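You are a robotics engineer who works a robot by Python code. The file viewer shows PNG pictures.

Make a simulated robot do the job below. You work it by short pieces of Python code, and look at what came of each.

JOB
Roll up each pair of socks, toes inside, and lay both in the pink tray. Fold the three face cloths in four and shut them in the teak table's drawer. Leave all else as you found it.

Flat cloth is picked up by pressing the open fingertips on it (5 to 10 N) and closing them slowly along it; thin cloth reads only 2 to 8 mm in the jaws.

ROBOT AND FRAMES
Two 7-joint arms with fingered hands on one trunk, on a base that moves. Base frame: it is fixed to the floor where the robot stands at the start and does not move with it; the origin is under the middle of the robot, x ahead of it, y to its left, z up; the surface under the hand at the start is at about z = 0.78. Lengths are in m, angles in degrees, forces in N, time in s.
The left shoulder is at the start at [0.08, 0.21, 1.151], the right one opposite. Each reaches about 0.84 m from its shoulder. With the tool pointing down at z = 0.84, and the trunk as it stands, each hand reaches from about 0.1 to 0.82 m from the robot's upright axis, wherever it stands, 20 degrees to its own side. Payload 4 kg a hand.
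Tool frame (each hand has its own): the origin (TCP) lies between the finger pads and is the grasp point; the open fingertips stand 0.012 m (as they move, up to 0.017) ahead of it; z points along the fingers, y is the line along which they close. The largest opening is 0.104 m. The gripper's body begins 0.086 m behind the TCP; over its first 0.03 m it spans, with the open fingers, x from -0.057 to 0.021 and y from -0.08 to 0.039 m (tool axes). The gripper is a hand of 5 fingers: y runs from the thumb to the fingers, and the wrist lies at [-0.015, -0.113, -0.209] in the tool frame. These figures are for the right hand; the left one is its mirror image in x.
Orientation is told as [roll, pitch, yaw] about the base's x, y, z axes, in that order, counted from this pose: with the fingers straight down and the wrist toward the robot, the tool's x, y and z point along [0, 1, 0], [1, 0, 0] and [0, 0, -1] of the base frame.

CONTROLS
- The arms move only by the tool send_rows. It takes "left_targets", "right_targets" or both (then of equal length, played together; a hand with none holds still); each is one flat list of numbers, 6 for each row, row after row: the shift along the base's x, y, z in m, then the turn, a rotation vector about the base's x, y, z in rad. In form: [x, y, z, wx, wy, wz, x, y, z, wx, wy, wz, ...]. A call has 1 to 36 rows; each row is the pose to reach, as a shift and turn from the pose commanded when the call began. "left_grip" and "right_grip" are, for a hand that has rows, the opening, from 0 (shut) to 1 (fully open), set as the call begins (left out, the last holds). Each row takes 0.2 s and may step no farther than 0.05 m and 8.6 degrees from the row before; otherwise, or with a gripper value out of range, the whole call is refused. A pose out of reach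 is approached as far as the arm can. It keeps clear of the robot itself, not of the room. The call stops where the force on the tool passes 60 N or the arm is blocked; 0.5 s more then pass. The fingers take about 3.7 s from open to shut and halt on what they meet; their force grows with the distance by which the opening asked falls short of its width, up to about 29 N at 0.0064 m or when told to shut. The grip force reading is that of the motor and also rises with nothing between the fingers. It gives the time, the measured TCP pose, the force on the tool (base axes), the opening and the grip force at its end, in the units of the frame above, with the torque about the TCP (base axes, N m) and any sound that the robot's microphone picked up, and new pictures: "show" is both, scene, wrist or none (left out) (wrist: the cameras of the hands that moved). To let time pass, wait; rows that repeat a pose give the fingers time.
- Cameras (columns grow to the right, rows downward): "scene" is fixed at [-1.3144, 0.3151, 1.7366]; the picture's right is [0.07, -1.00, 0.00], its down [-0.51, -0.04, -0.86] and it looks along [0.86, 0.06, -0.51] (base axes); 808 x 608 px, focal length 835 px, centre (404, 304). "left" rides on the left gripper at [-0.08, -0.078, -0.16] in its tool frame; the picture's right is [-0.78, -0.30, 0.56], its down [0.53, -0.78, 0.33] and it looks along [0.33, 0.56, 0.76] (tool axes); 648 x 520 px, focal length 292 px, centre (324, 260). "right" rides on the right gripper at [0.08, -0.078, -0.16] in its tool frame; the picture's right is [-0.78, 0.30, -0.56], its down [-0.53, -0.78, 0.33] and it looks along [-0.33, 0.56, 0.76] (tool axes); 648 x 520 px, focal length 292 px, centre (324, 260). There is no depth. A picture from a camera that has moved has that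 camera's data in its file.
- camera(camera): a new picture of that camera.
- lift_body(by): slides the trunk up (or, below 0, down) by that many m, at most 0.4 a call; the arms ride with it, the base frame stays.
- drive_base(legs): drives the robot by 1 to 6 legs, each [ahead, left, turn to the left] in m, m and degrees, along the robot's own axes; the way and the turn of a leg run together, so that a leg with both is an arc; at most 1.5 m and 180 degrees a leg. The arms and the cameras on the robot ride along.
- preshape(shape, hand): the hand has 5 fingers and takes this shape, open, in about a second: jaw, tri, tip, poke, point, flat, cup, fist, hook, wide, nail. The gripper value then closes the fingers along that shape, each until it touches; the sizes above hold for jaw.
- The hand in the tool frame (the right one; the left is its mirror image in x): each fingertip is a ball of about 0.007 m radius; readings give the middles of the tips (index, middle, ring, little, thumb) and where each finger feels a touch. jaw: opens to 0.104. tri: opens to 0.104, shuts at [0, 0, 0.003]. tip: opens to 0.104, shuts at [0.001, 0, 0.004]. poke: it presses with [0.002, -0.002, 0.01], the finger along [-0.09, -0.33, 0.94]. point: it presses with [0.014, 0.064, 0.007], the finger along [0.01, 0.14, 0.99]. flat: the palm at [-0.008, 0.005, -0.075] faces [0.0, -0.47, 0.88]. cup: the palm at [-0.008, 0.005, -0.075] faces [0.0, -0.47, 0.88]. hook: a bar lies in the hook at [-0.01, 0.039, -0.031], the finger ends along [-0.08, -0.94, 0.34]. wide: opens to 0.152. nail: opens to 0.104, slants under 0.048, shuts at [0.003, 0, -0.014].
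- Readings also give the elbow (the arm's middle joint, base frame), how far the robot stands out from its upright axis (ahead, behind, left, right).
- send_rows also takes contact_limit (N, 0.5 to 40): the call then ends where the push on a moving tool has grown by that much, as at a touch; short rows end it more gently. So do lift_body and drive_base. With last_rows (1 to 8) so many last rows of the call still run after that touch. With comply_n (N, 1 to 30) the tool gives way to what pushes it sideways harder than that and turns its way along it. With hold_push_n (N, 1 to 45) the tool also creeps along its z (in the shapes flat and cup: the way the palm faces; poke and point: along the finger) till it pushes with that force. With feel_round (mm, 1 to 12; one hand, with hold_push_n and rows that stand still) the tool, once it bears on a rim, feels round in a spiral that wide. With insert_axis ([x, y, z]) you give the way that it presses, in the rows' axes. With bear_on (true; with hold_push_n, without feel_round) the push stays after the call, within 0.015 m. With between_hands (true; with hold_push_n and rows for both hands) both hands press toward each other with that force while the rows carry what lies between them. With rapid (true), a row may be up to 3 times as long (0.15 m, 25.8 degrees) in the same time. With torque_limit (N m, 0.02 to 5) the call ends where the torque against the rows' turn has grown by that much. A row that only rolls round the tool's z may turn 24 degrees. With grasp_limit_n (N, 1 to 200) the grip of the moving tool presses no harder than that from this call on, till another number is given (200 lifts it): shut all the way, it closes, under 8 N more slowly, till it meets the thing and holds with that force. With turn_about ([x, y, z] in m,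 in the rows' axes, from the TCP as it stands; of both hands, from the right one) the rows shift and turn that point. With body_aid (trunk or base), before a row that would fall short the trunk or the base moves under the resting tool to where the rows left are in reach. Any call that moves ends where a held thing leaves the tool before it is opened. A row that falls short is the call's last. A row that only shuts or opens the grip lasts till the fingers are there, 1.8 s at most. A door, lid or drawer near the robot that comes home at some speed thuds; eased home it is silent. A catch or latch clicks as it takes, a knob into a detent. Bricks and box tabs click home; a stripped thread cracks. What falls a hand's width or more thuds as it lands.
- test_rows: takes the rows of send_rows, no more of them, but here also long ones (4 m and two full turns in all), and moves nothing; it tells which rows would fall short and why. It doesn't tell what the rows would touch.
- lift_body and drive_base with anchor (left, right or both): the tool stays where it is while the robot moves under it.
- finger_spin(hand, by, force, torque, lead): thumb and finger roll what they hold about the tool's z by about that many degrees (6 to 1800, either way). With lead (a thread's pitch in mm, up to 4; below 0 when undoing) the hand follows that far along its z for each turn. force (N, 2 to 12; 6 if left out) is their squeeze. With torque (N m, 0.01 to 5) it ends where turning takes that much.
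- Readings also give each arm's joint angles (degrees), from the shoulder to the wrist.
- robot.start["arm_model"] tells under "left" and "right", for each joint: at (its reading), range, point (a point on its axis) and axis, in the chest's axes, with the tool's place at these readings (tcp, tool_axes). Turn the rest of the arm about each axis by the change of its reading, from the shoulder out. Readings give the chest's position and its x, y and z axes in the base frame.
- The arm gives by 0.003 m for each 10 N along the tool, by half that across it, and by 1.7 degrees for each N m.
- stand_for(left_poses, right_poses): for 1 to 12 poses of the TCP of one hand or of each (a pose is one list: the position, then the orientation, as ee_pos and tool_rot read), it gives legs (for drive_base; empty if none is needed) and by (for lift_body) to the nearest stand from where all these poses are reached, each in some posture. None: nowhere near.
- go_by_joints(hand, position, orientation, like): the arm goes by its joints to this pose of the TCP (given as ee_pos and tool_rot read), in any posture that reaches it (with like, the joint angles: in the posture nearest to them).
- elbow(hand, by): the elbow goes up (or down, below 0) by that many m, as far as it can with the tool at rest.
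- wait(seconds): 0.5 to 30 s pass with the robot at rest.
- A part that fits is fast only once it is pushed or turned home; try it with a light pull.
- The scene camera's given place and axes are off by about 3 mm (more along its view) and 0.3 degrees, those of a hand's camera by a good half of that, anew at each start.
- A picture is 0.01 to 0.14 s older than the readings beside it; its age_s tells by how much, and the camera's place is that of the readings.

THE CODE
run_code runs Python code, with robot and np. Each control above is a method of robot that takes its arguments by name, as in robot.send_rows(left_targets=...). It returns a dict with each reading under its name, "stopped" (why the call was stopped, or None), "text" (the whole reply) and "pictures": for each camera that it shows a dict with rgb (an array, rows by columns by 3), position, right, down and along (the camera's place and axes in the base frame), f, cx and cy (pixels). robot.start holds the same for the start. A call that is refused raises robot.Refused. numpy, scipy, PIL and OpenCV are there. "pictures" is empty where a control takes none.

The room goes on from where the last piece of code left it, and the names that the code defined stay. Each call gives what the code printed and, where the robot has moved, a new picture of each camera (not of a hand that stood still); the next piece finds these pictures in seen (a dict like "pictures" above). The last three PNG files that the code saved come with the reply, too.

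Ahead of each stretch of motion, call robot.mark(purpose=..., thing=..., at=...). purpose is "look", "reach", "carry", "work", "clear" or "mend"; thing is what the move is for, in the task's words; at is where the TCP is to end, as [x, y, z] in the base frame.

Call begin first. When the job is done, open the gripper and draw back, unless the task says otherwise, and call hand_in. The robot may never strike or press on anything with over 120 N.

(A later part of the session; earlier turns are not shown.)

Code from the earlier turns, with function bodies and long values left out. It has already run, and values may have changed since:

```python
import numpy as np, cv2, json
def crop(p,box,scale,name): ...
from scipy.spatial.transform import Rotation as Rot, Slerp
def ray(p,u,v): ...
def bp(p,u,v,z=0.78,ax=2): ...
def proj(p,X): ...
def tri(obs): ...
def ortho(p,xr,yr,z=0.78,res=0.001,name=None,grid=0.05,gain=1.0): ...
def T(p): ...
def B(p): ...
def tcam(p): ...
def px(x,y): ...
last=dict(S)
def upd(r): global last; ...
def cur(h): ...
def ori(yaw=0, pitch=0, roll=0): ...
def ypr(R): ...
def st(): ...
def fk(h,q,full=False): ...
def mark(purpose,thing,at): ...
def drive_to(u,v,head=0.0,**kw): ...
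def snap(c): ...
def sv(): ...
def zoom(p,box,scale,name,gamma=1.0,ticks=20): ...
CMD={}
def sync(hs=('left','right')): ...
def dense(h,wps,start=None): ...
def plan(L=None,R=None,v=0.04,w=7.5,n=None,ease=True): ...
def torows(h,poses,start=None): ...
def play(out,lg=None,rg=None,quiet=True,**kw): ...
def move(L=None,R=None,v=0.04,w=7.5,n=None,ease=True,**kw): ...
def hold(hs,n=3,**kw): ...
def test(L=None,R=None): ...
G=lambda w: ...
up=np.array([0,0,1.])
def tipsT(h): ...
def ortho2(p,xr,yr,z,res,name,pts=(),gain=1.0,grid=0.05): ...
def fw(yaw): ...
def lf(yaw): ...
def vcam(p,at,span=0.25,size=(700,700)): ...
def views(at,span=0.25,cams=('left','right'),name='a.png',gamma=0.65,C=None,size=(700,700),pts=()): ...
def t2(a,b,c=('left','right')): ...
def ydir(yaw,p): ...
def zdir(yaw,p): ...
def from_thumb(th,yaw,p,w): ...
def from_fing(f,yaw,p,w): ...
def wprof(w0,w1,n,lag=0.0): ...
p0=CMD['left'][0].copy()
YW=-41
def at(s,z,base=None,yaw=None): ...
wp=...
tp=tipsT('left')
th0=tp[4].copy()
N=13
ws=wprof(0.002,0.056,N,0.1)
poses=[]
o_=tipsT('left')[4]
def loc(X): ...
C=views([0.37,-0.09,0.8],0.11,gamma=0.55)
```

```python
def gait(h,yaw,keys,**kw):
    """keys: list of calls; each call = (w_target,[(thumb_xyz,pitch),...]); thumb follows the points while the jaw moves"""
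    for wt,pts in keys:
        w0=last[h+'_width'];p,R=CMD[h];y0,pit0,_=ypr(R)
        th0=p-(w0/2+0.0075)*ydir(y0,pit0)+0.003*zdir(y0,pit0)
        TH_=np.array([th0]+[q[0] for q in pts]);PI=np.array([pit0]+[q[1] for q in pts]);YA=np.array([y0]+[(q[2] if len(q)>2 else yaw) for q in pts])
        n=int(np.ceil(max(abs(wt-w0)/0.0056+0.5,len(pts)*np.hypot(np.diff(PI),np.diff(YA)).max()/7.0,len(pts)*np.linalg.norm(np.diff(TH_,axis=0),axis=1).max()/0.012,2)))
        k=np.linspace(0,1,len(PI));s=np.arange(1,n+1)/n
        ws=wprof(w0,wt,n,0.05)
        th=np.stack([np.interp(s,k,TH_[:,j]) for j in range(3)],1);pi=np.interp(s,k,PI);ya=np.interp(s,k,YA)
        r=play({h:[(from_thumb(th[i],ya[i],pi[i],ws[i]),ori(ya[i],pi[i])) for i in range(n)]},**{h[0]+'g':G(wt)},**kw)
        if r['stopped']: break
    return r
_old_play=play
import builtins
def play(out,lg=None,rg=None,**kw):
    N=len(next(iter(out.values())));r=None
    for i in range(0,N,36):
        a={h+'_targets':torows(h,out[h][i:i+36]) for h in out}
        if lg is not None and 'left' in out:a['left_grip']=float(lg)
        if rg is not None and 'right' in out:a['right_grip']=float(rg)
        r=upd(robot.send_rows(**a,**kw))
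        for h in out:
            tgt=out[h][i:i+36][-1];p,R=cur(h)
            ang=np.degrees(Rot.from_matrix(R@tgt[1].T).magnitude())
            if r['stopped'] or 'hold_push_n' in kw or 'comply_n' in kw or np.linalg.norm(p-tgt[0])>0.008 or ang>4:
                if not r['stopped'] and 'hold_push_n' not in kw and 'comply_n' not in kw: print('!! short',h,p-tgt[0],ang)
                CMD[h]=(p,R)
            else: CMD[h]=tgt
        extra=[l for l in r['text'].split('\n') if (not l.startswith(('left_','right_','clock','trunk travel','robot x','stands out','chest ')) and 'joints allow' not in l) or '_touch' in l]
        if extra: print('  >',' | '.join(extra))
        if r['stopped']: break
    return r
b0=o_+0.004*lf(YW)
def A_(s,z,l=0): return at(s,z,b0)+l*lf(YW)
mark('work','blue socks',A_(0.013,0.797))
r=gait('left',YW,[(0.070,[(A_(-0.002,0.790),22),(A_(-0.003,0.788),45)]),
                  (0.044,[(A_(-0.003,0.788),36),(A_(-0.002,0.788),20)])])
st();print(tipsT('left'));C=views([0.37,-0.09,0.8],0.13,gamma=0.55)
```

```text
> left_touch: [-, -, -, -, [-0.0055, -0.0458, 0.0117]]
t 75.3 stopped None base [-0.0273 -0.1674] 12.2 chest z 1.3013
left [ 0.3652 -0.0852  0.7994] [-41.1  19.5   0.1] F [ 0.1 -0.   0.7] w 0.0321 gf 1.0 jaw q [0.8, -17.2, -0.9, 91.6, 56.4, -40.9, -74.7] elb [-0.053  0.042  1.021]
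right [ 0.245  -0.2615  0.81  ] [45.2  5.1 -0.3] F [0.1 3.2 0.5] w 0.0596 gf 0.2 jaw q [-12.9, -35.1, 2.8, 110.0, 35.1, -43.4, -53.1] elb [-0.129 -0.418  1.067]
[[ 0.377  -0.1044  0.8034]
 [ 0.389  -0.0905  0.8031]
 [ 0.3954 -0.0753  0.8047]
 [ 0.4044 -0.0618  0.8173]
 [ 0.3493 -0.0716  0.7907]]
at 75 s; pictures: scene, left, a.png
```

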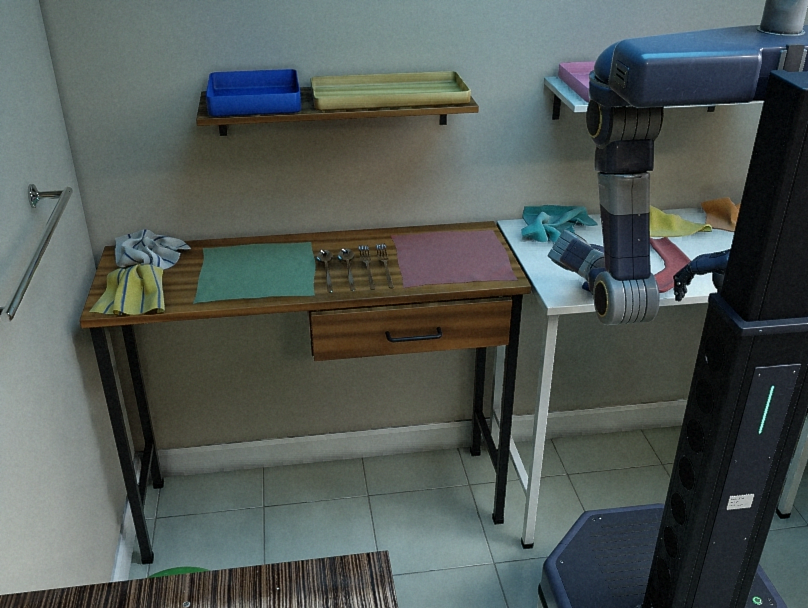

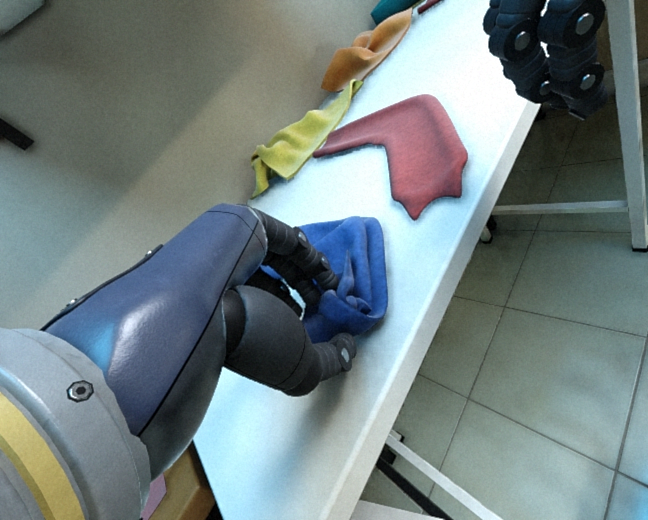

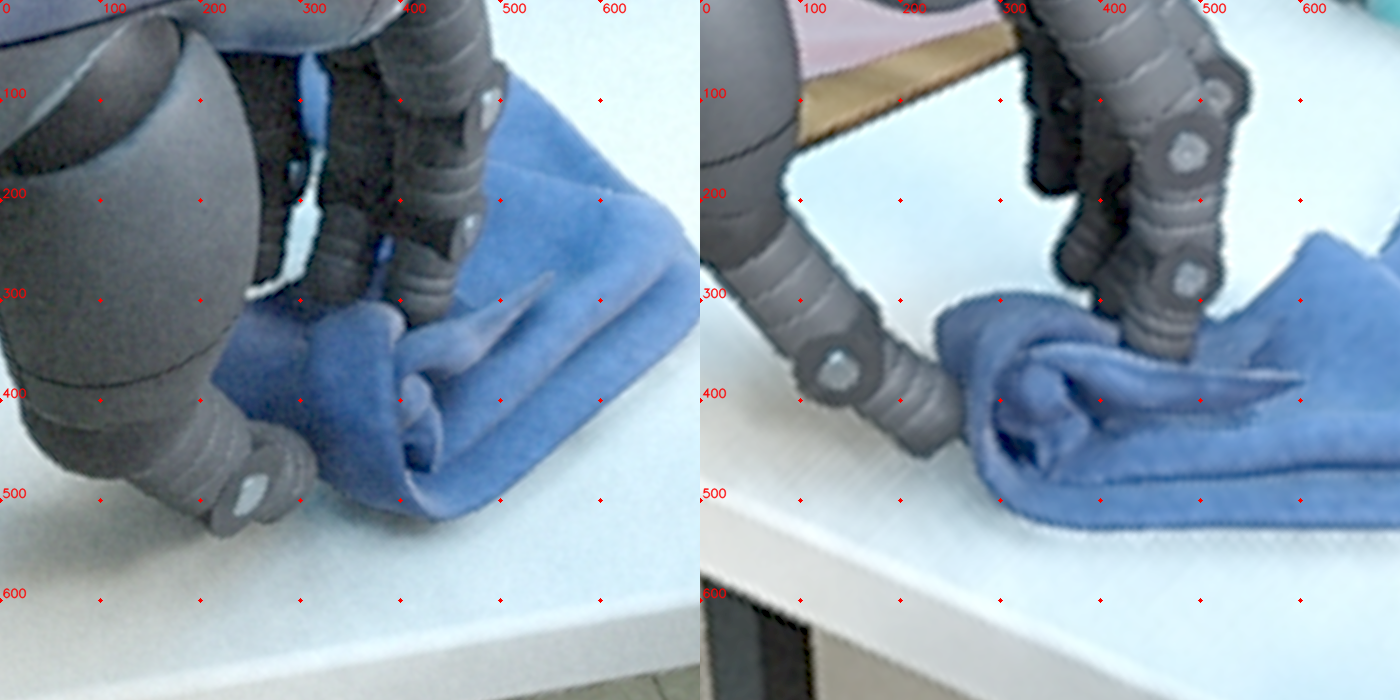

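```python
p0=CMD['left'][0].copy()
wp=[(at(0.000,0.800),ori(YW,22)),(at(0.000,0.801),ori(YW,22))]
mark('work','blue socks',at(0.022,0.812))
r=play({'left':[(at(-0.001,0.800),ori(YW,24))]*4},lg=G(0.016))
print(last['left_width'],last['left_fingertips'])
wp=[(at(0.004,0.806),ori(YW,0)),(at(0.012,0.811),ori(YW,-28)),(at(0.022,0.812),ori(YW+2,-54))]
r=move(L=wp,w=7)
st();print(tipsT('left'));C=views([0.38,-0.10,0.8],0.13,gamma=0.55)
```

```text
0.0162 [[-0.0059, 0.0127, 0.0034], [0.0107, 0.0135, 0.0044], [0.0277, 0.0115, 0.0005], [0.0425, 0.0129, -0.0109], [-0.0016, -0.0078, 0.0004]]
t 79.9 stopped None base [-0.0273 -0.1674] 12.2 chest z 1.3013
left [ 0.3815 -0.0996  0.8113] [-39.2 -54.4  -0.1] F [ 1.2 -0.2 -2.3] w 0.0124 gf 0.5 jaw q [-17.5, 36.7, -17.5, 46.3, 7.7, -98.9, -9.1] elb [0.213 0.    1.049]
right [ 0.2452 -0.2618  0.8099] [45.2  5.1 -0.3] F [0.1 3.1 0.5] w 0.0596 gf 0.1 jaw q [-12.9, -35.2, 2.7, 110.1, 35.1, -43.3, -53.1] elb [-0.129 -0.418  1.068]
[[ 0.3813 -0.1075  0.7993]
 [ 0.3907 -0.0927  0.8008]
 [ 0.4011 -0.0805  0.8048]
 [ 0.4202 -0.0759  0.8112]
 [ 0.3736 -0.0931  0.8206]]
at 80 s; pictures: scene, left, a.png
```

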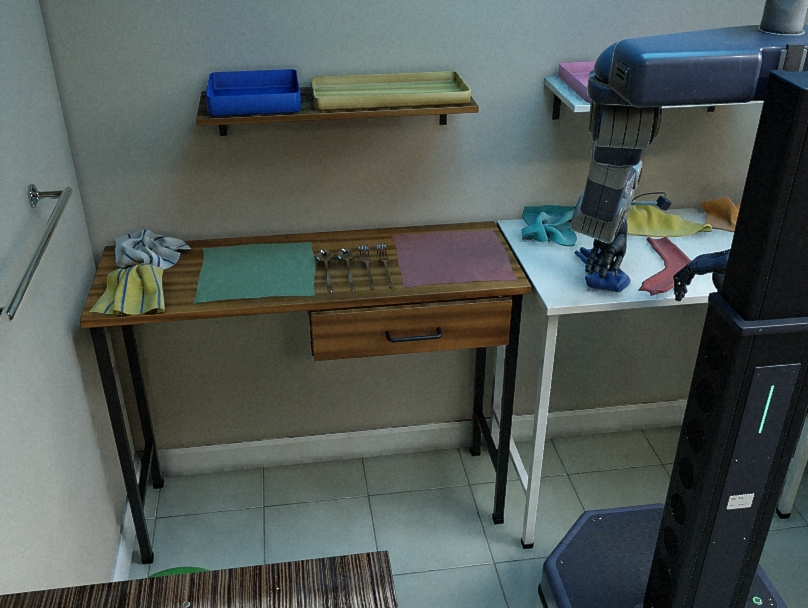

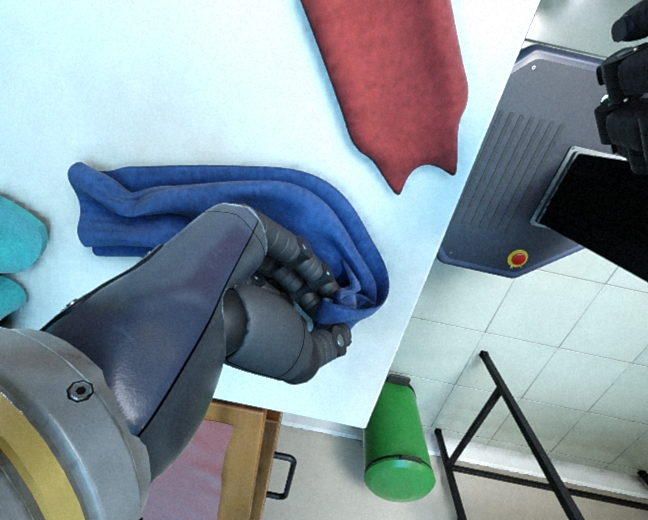

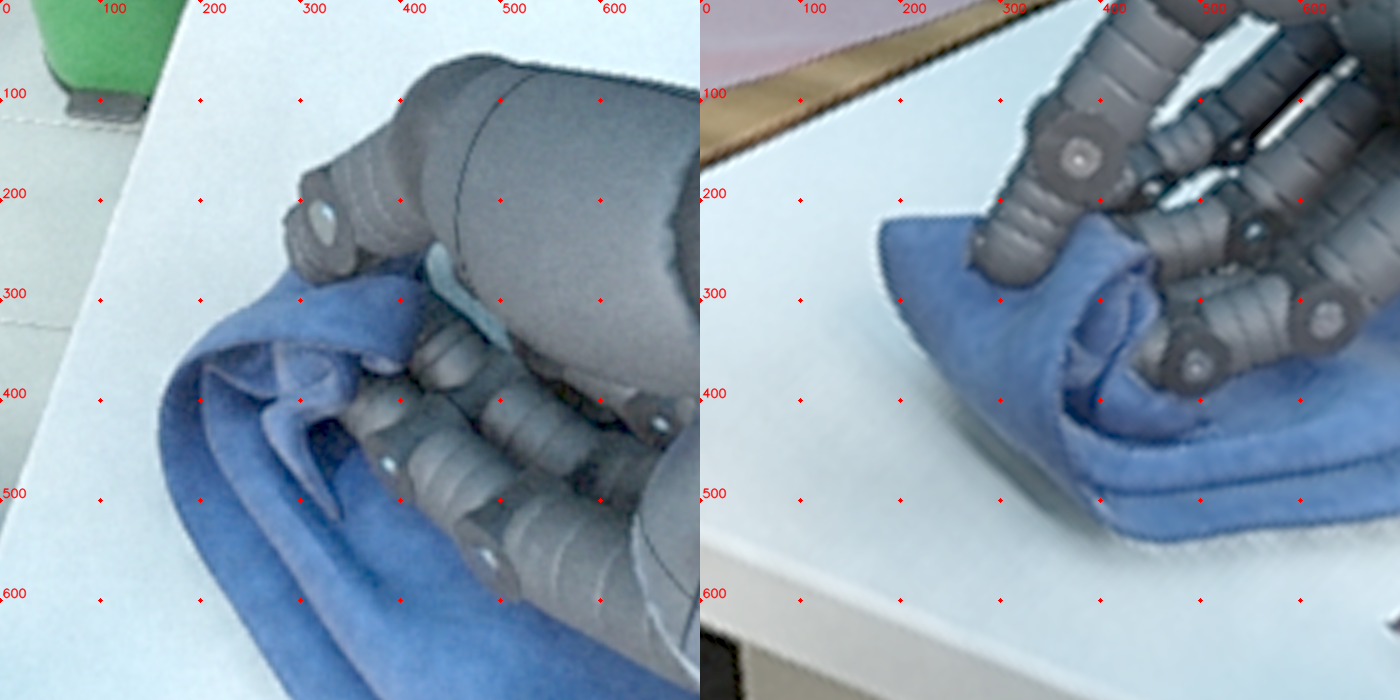

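```python
YW=-38
p0=CMD['left'][0].copy()
mark('work','blue socks',at(0.05,0.805))
r=move(L=[(at(0.016,0.810),ori(YW,-55))],v=0.008)
b0=tipsT('left')[4].copy()
r=gait('left',YW,[(0.046,[(A_(0.005,0.812),-37),(A_(0.009,0.805),-18),(A_(0.012,0.802),-2)])])
st();print(tipsT('left'));C=views([0.40,-0.115,0.8],0.14,gamma=0.55)
```

```text
t 83.3 stopped None base [-0.0272 -0.1676] 12.2 chest z 1.3012
left [ 0.4202 -0.1296  0.8031] [-38.1  -2.2   0.2] F [ 0.6 -0.2 -0.9] w 0.047 gf 0.2 jaw q [-6.9, 5.0, -12.7, 84.4, 13.5, -56.4, -22.5] elb [0.062 0.047 1.001]
right [ 0.2453 -0.2617  0.8101] [45.2  5.  -0.3] F [-0.   2.6  0.6] w 0.0596 gf 0.0 jaw q [-12.9, -35.1, 2.8, 110.0, 35.1, -43.4, -53.1] elb [-0.129 -0.418  1.067]
[[ 0.4405 -0.1526  0.798 ]
 [ 0.452  -0.1402  0.7969]
 [ 0.461  -0.126   0.8011]
 [ 0.473  -0.1163  0.8144]
 [ 0.3949 -0.1095  0.8016]]
at 84 s; pictures: scene, left, a.png
```

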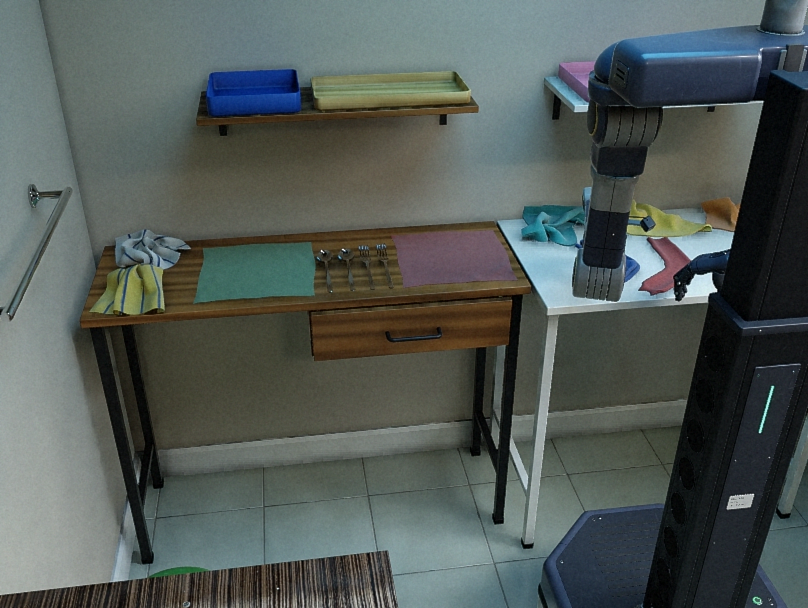

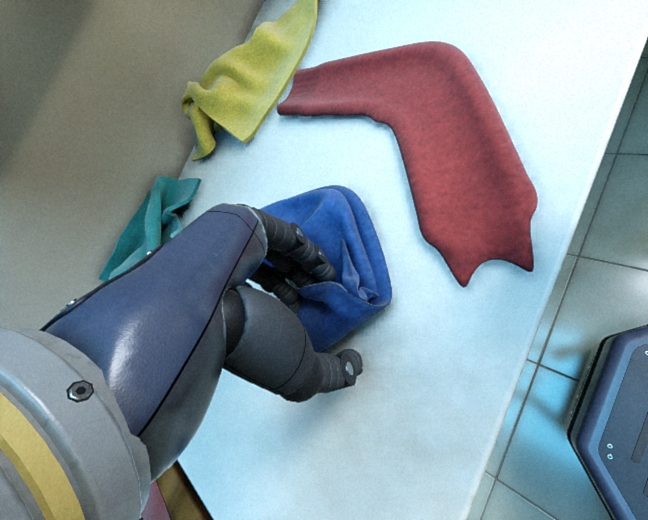

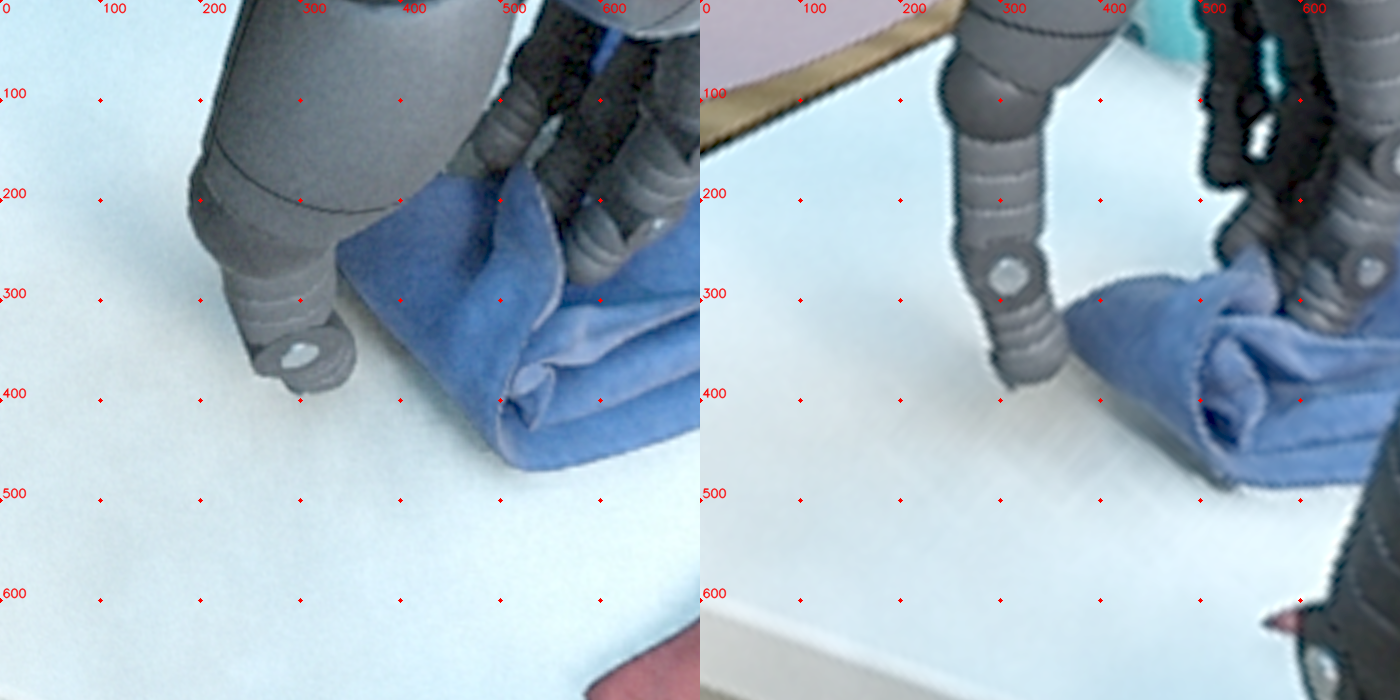

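```python
C=views([0.44,-0.15,0.8],0.16,gamma=0.55)
ortho2(C['left'],(0.3,0.66),(-0.30,0.0),0.79,0.0005,'b.png',gain=1.3,pts=tipsT('left'));
```

```text
at 84 s; pictures: a.png, b.png
```

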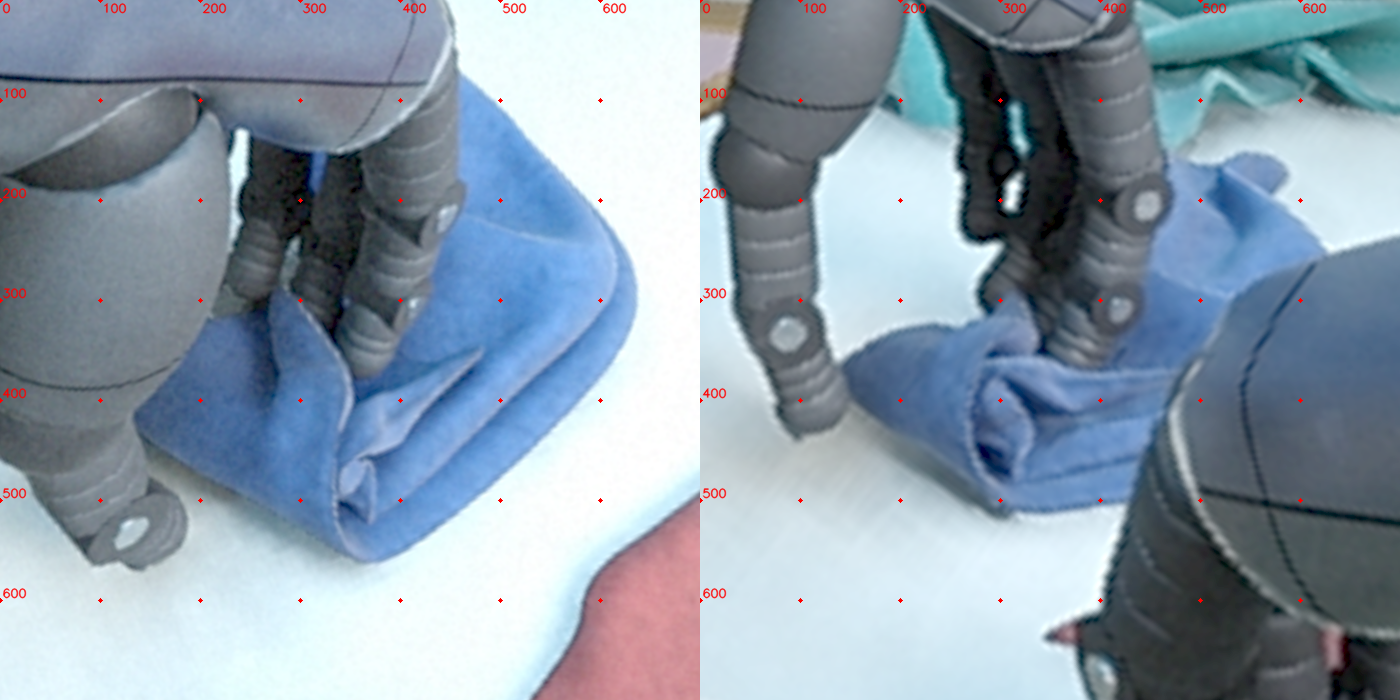

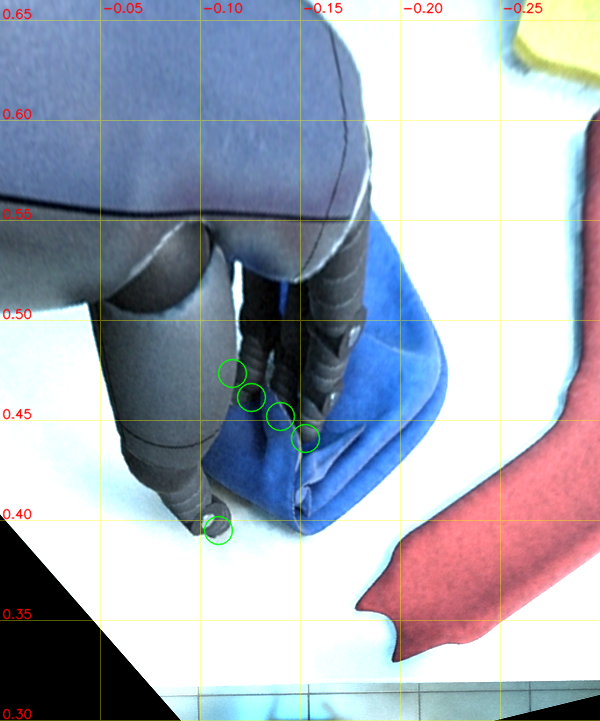

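```python
YW=-35
b0=np.array([0.409,-0.125,0])-0.004*lf(YW)
mark('work','blue socks',A_(0.008,0.797))
p0=CMD['left'][0].copy()
w=last['left_width']
wpL=[(p0+0.016*up,ori(-37,14)),(from_thumb(A_(-0.017,0.796),YW,40,0.052),ori(YW,40)),(from_thumb(A_(-0.013,0.789),YW,53,0.052),ori(YW,53))]
wpR=[([0.27,-0.31,0.835],ori(52,7)),([0.35,-0.38,0.845],ori(60,10)),([0.43,-0.42,0.84],ori(66,12))]
r=move(L=wpL,R=wpR,v=0.03,lg=G(0.052))
st();print(tipsT('left'));C=views([0.43,-0.14,0.8],0.15,gamma=0.55)
```

```text
> left_touch: [-, -, -, -, [-0.0037, -0.037, 0.0126]]
t 86.5 stopped None base [-0.0273 -0.1674] 12.2 chest z 1.3008
left [ 0.4111 -0.131   0.8164] [-35.3  52.6   0.3] F [-1.8 -2.2  2.2] w 0.0506 gf 0.1 jaw q [11.0, -12.6, -13.1, 66.6, 130.0, -45.8, -144.1] elb [-0.029  0.032  1.012]
right [ 0.4299 -0.4216  0.84  ] [66.2 12.1 -0.3] F [-2.   1.8  1.4] w 0.0598 gf 0.0 jaw q [-3.2, 24.5, 51.4, 70.1, 27.7, -102.4, -106.7] elb [ 0.168 -0.354  1.023]
[[ 0.427  -0.1503  0.8399]
 [ 0.4368 -0.1357  0.8403]
 [ 0.4444 -0.1201  0.842 ]
 [ 0.4455 -0.1023  0.8524]
 [ 0.3963 -0.1208  0.7885]]
at 86 s; pictures: scene, right, left, a.png
```

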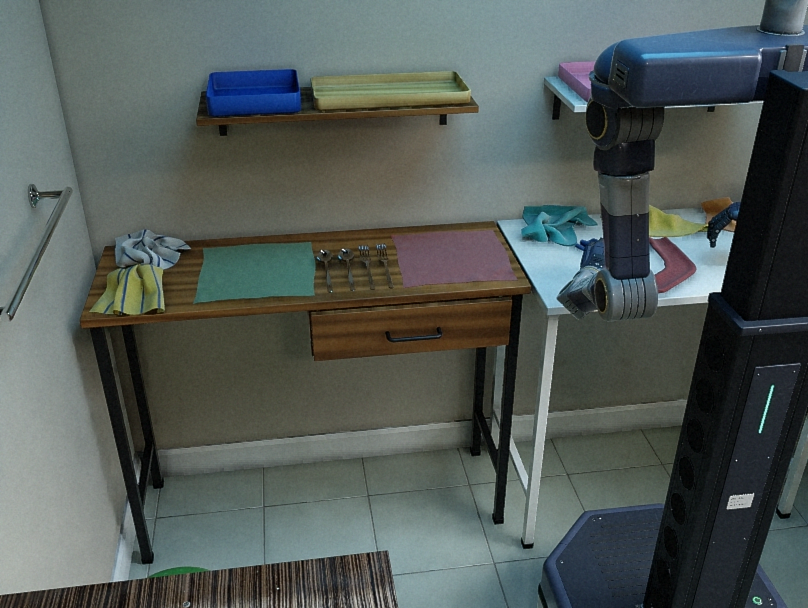

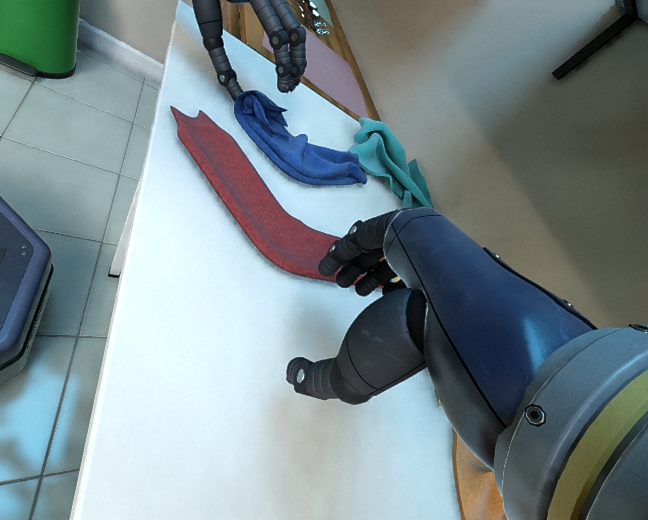

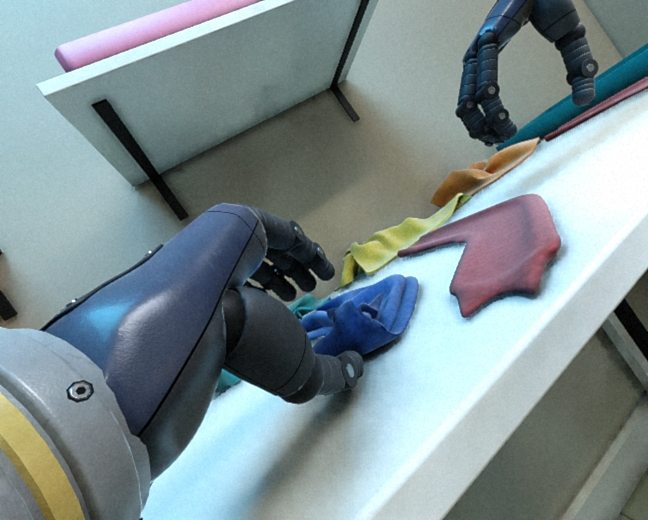

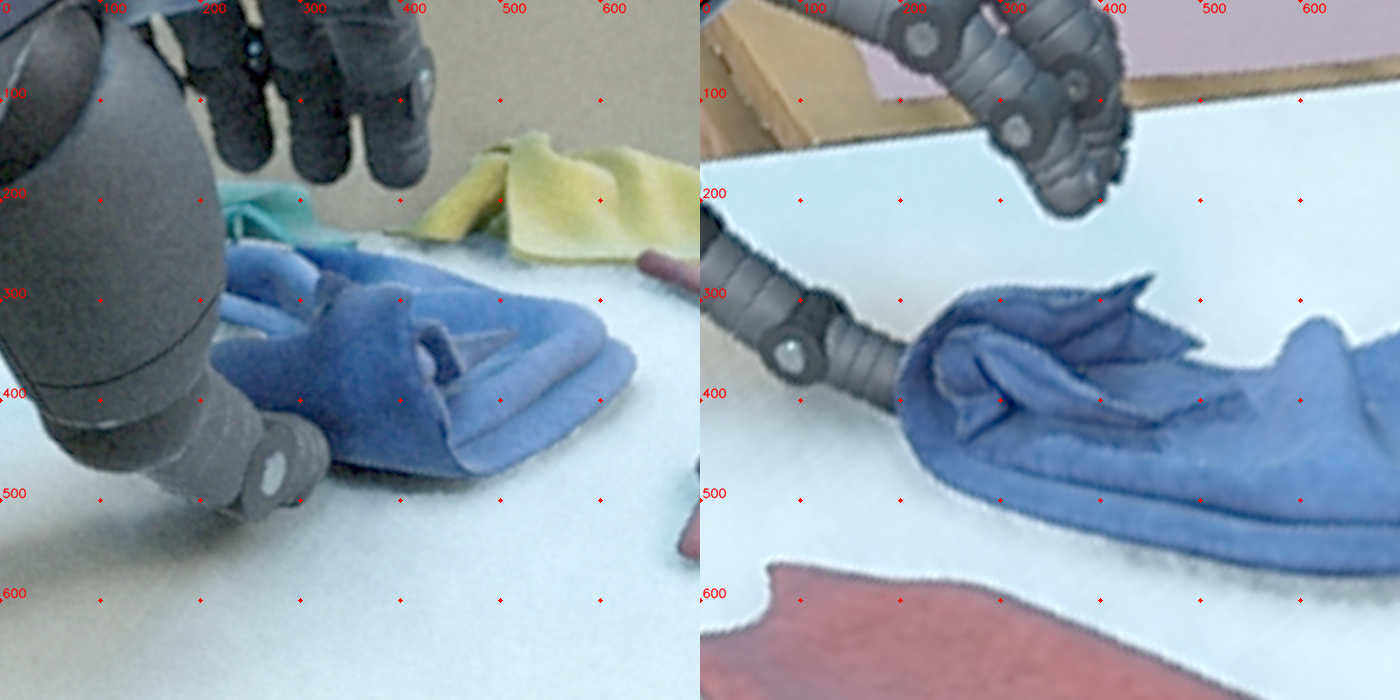

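```python
mark('work','blue socks',A_(0.008,0.797))
r=gait('left',YW,[(0.0,[(A_(-0.012,0.790),44),(A_(-0.008,0.790),37),(A_(0.0,0.790),36)])],grasp_limit_n=12)
r=hold(['left'],3)
st();print(last['left_fingertips']);C=views([0.43,-0.14,0.8],0.15,gamma=0.55)
```

```text
> left_touch: [-, -, -, -, [-0.0039, -0.0136, 0.0121]]
  > left_touch: [-, -, -, -, [-0.0041, -0.0139, 0.0122]]
t 89.6 stopped None base [-0.0273 -0.1674] 12.2 chest z 1.3008
left [ 0.4104 -0.1309  0.7984] [-35.3  36.    0.1] F [-2.1 -0.2  5.3] w 0.0 gf 11.8 jaw q [0.2, -13.3, -8.1, 77.4, 102.0, -26.3, -114.1] elb [-0.034  0.046  1.013]
right [ 0.4299 -0.4219  0.8398] [66.1 12.1 -0.3] F [-1.6  1.6  1.4] w 0.0598 gf 0.1 jaw q [-3.1, 24.6, 51.4, 70.0, 27.6, -102.2, -106.8] elb [ 0.168 -0.354  1.023]
[[-0.0061, 0.0062, 0.005], [0.0114, 0.0035, 0.005], [0.0278, -0.0012, 0.0004], [0.0418, 0.0012, -0.0115], [0.0, -0.0101, 0.003]]
at 90 s; pictures: scene, left, a.png
```

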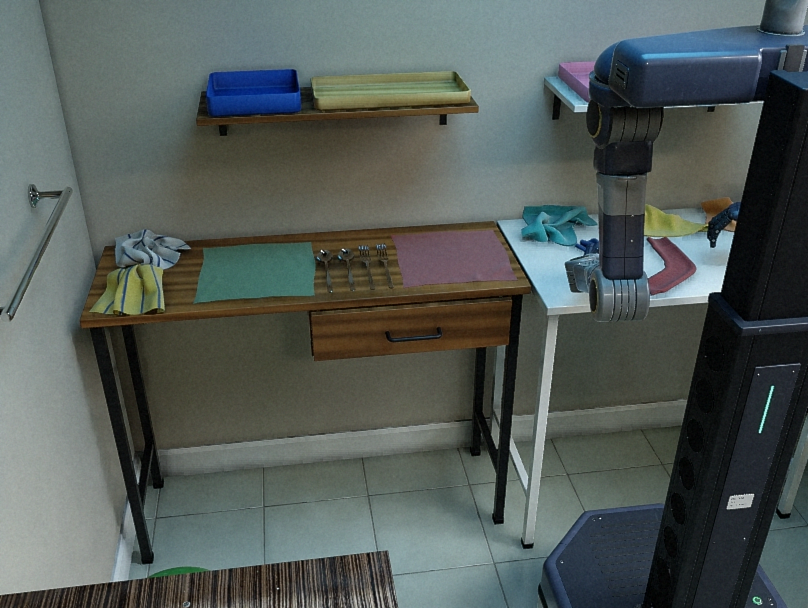

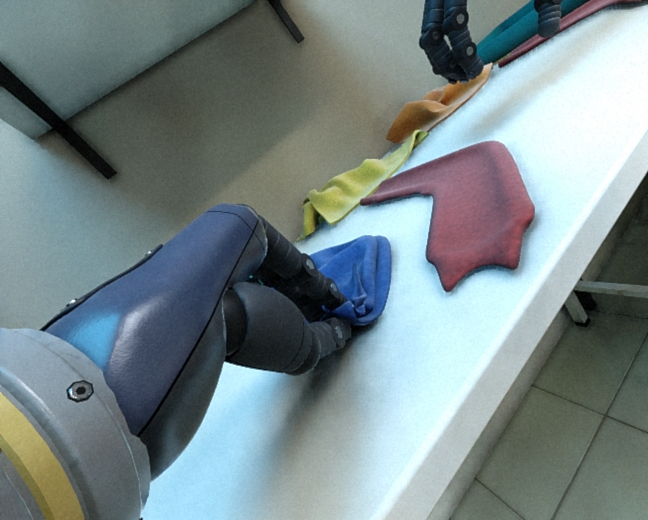

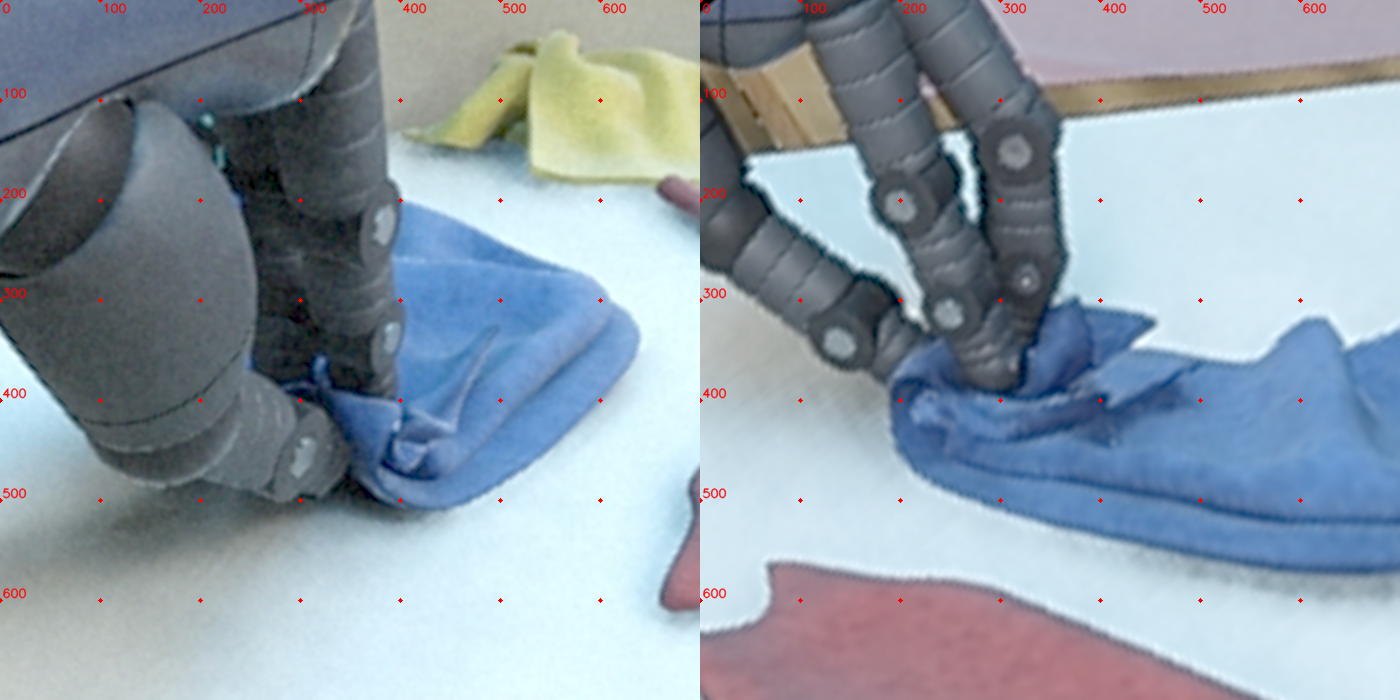

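```python
p0=CMD['left'][0].copy()
mark('work','blue socks',at(-0.02,0.845))
r=move(L=[(at(-0.012,0.812),ori(YW,26)),(at(-0.026,0.83),ori(YW,10)),(at(-0.022,0.846),ori(YW,-10))],v=0.014)
st();print(last['left_fingertips']);C=views([0.42,-0.13,0.81],0.17,gamma=0.55)
```

```text
t 91.8 stopped None base [-0.0273 -0.1674] 12.2 chest z 1.3008
left [ 0.3925 -0.1185  0.8445] [-34.9 -10.5  -0.1] F [ 1.7  0.  -1.3] w 0.0 gf 11.6 jaw q [-3.9, 6.3, -18.4, 93.9, 7.8, -73.8, -12.8] elb [0.069 0.049 1.001]
right [ 0.4301 -0.4221  0.8396] [66.1 12.1 -0.3] F [-1.4  1.9  1.3] w 0.0598 gf 0.0 jaw q [-3.2, 24.5, 51.5, 70.2, 27.7, -102.3, -106.8] elb [ 0.167 -0.354  1.023]
[[-0.0056, 0.0055, 0.005], [0.012, 0.002, 0.0035], [0.0278, -0.0012, 0.0004], [0.0418, 0.0012, -0.0115], [0.0, -0.0101, 0.003]]
at 92 s; pictures: scene, left, a.png
```

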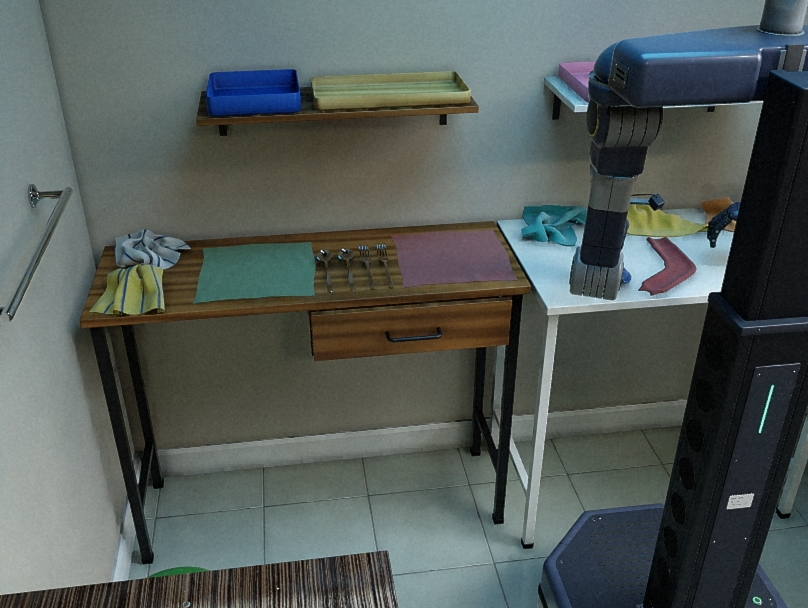

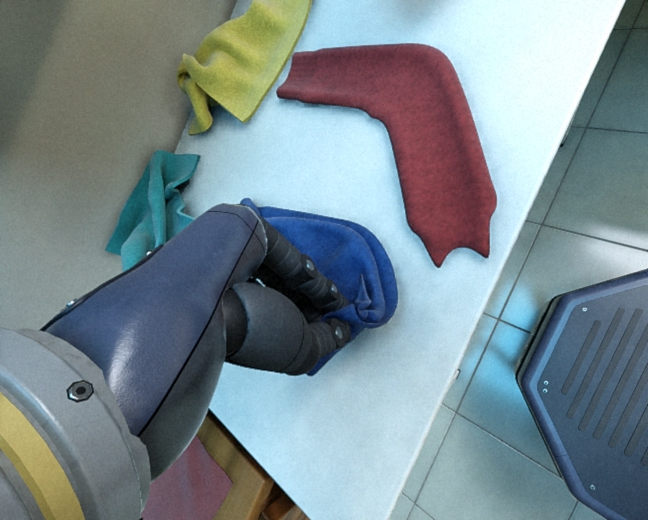

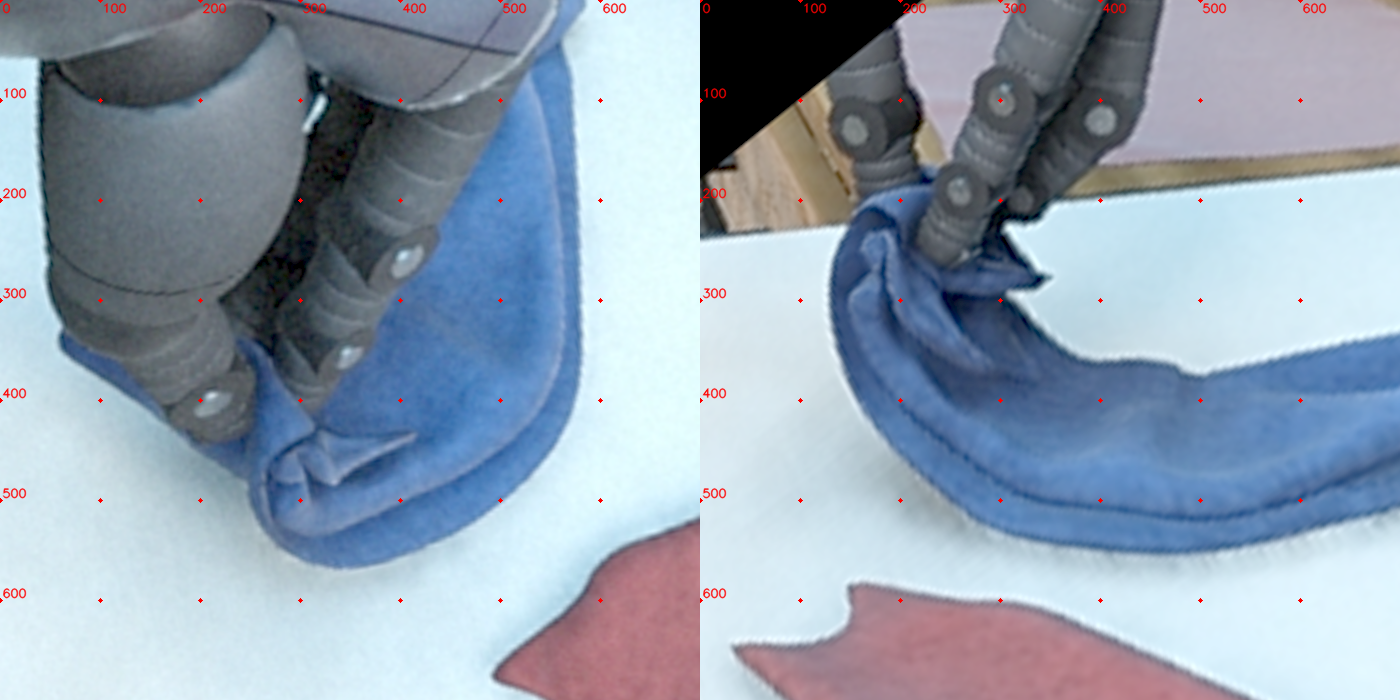

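```python
p0=CMD['left'][0].copy()
wp=[(at(0.028,0.845),ori(YW,-35)),(at(0.055,0.836),ori(YW,-52)),(at(0.072,0.824),ori(YW+2,-60))]
test(L=wp)
mark('work','blue socks',wp[-1][0])
r=move(L=wp,v=0.014)
st();C=views([0.44,-0.15,0.81],0.17,gamma=0.55)
```

```text
left hand would fall short: row 3 (row 3: joint 4 at its end (1 is at the shoulder); short by 0.014 m and 5.0 degrees; the last pose is in reach with the trunk moved by -0.1 m; with body_aid the robot looks for a place from which the rows are in reach)
left fingertips at the last pose, as now bent (base frame): [[0.471, -0.064, 0.816], [0.477, -0.047, 0.819], [0.484, -0.032, 0.823], [0.501, -0.024, 0.827], [0.468, -0.056, 0.831]]
!! short left [-0.0079  0.0056  0.0067] 5.078595583671333
  > left hand out of reach, approached as far as the arm can: row 9 (row 9: joint 4 at its end (1 is at the shoulder); short by 0.011 m and 4.0 degrees)
t 94.8 stopped None base [-0.0273 -0.1674] 12.2 chest z 1.3008
left [ 0.4433 -0.1538  0.8307] [-34.5 -55.1  -0.2] F [ 2.8 -1.  -1.9] w 0.0 gf 11.9 jaw q [-26.2, 62.6, -18.7, 4.4, 16.0, -84.6, -6.2] elb [ 0.289 -0.064  1.146]
right [ 0.4301 -0.4223  0.8395] [66.1 12.1 -0.3] F [-0.8  1.4  1.3] w 0.0598 gf 0.0 jaw q [-3.2, 24.4, 51.5, 70.3, 27.8, -102.4, -106.8] elb [ 0.167 -0.354  1.022]
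at 95 s; pictures: scene, left, a.png
```

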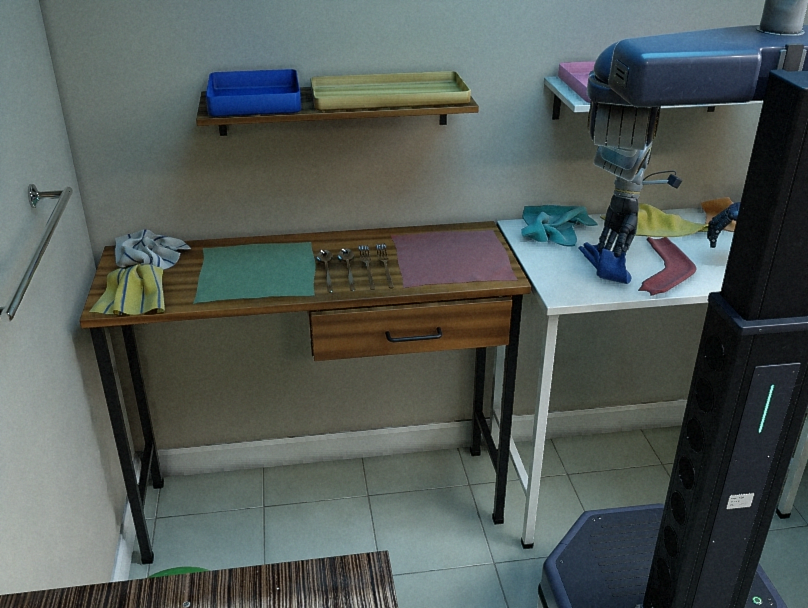

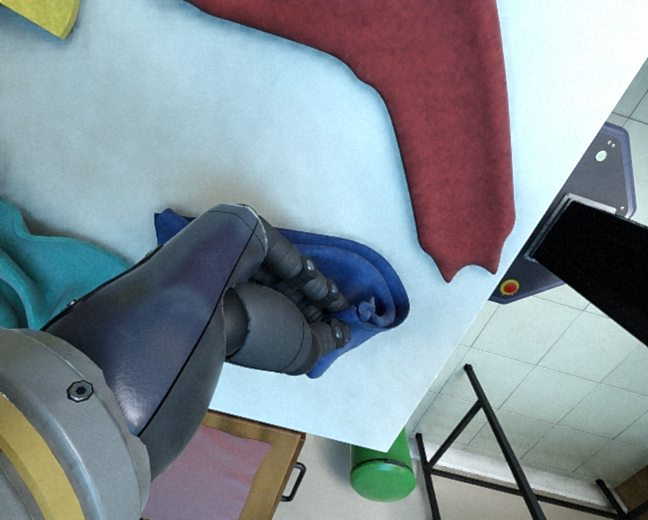

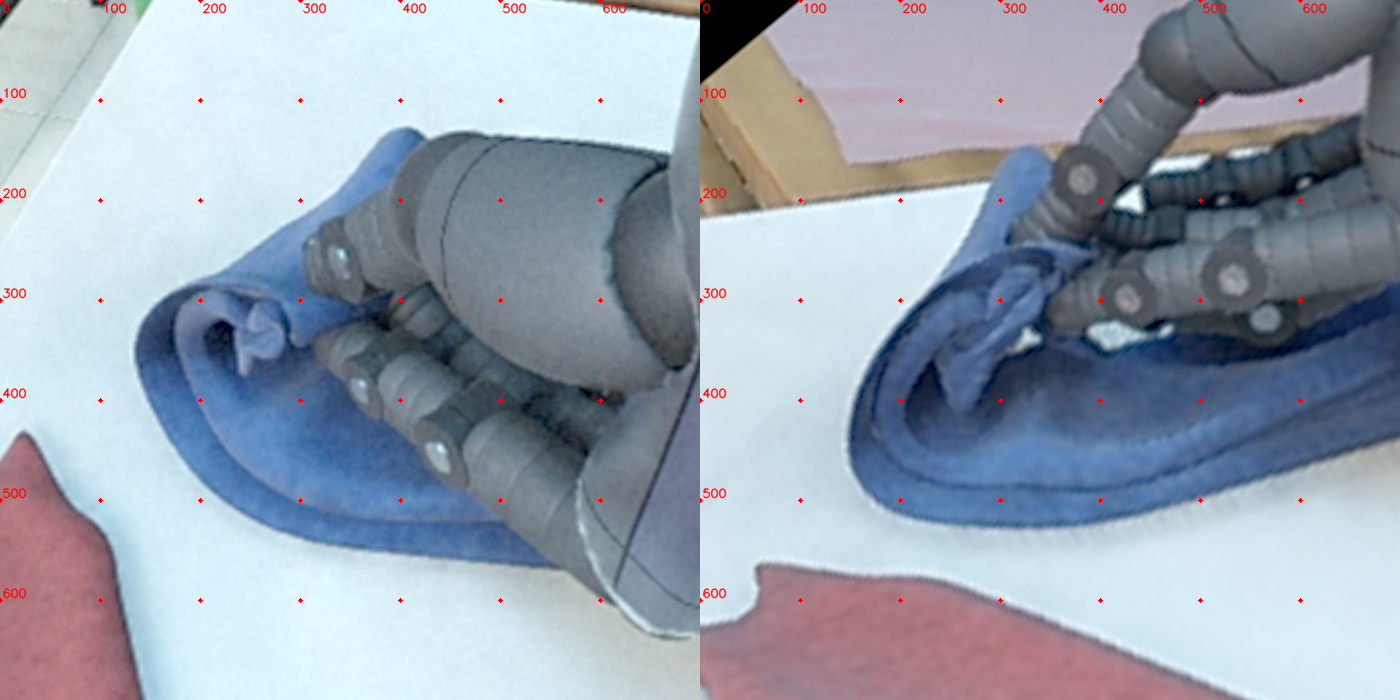

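```python
mark('work','blue socks',at(0.07,0.812))
r=upd(robot.lift_body(by=-0.10,anchor='both'));print(r['stopped']);sync()
p0=CMD['left'][0].copy();YW=-32
r=move(L=[(at(0.006,0.820),ori(YW,-60)),(at(0.006,0.810),ori(YW,-60))],v=0.008)
st();C=views([0.44,-0.15,0.81],0.17,gamma=0.55)
```

```text
None
t 98.6 stopped None base [-0.0273 -0.1674] 12.2 chest z 1.2008
left [ 0.4481 -0.157   0.8099] [-32.5 -60.   -0.4] F [ 3.7 -0.4 -0.8] w 0.0 gf 12.1 jaw q [-25.1, 66.7, -17.6, 10.4, 15.2, -99.5, -4.0] elb [ 0.3   -0.064  1.065]
right [ 0.4304 -0.4224  0.84  ] [66.1 12.1 -0.3] F [-1.2  1.6  0.8] w 0.0598 gf 0.0 jaw q [-1.1, 27.9, 45.2, 85.0, 31.2, -115.5, -93.2] elb [ 0.183 -0.36   0.929]
at 99 s; pictures: scene, left, a.png
```

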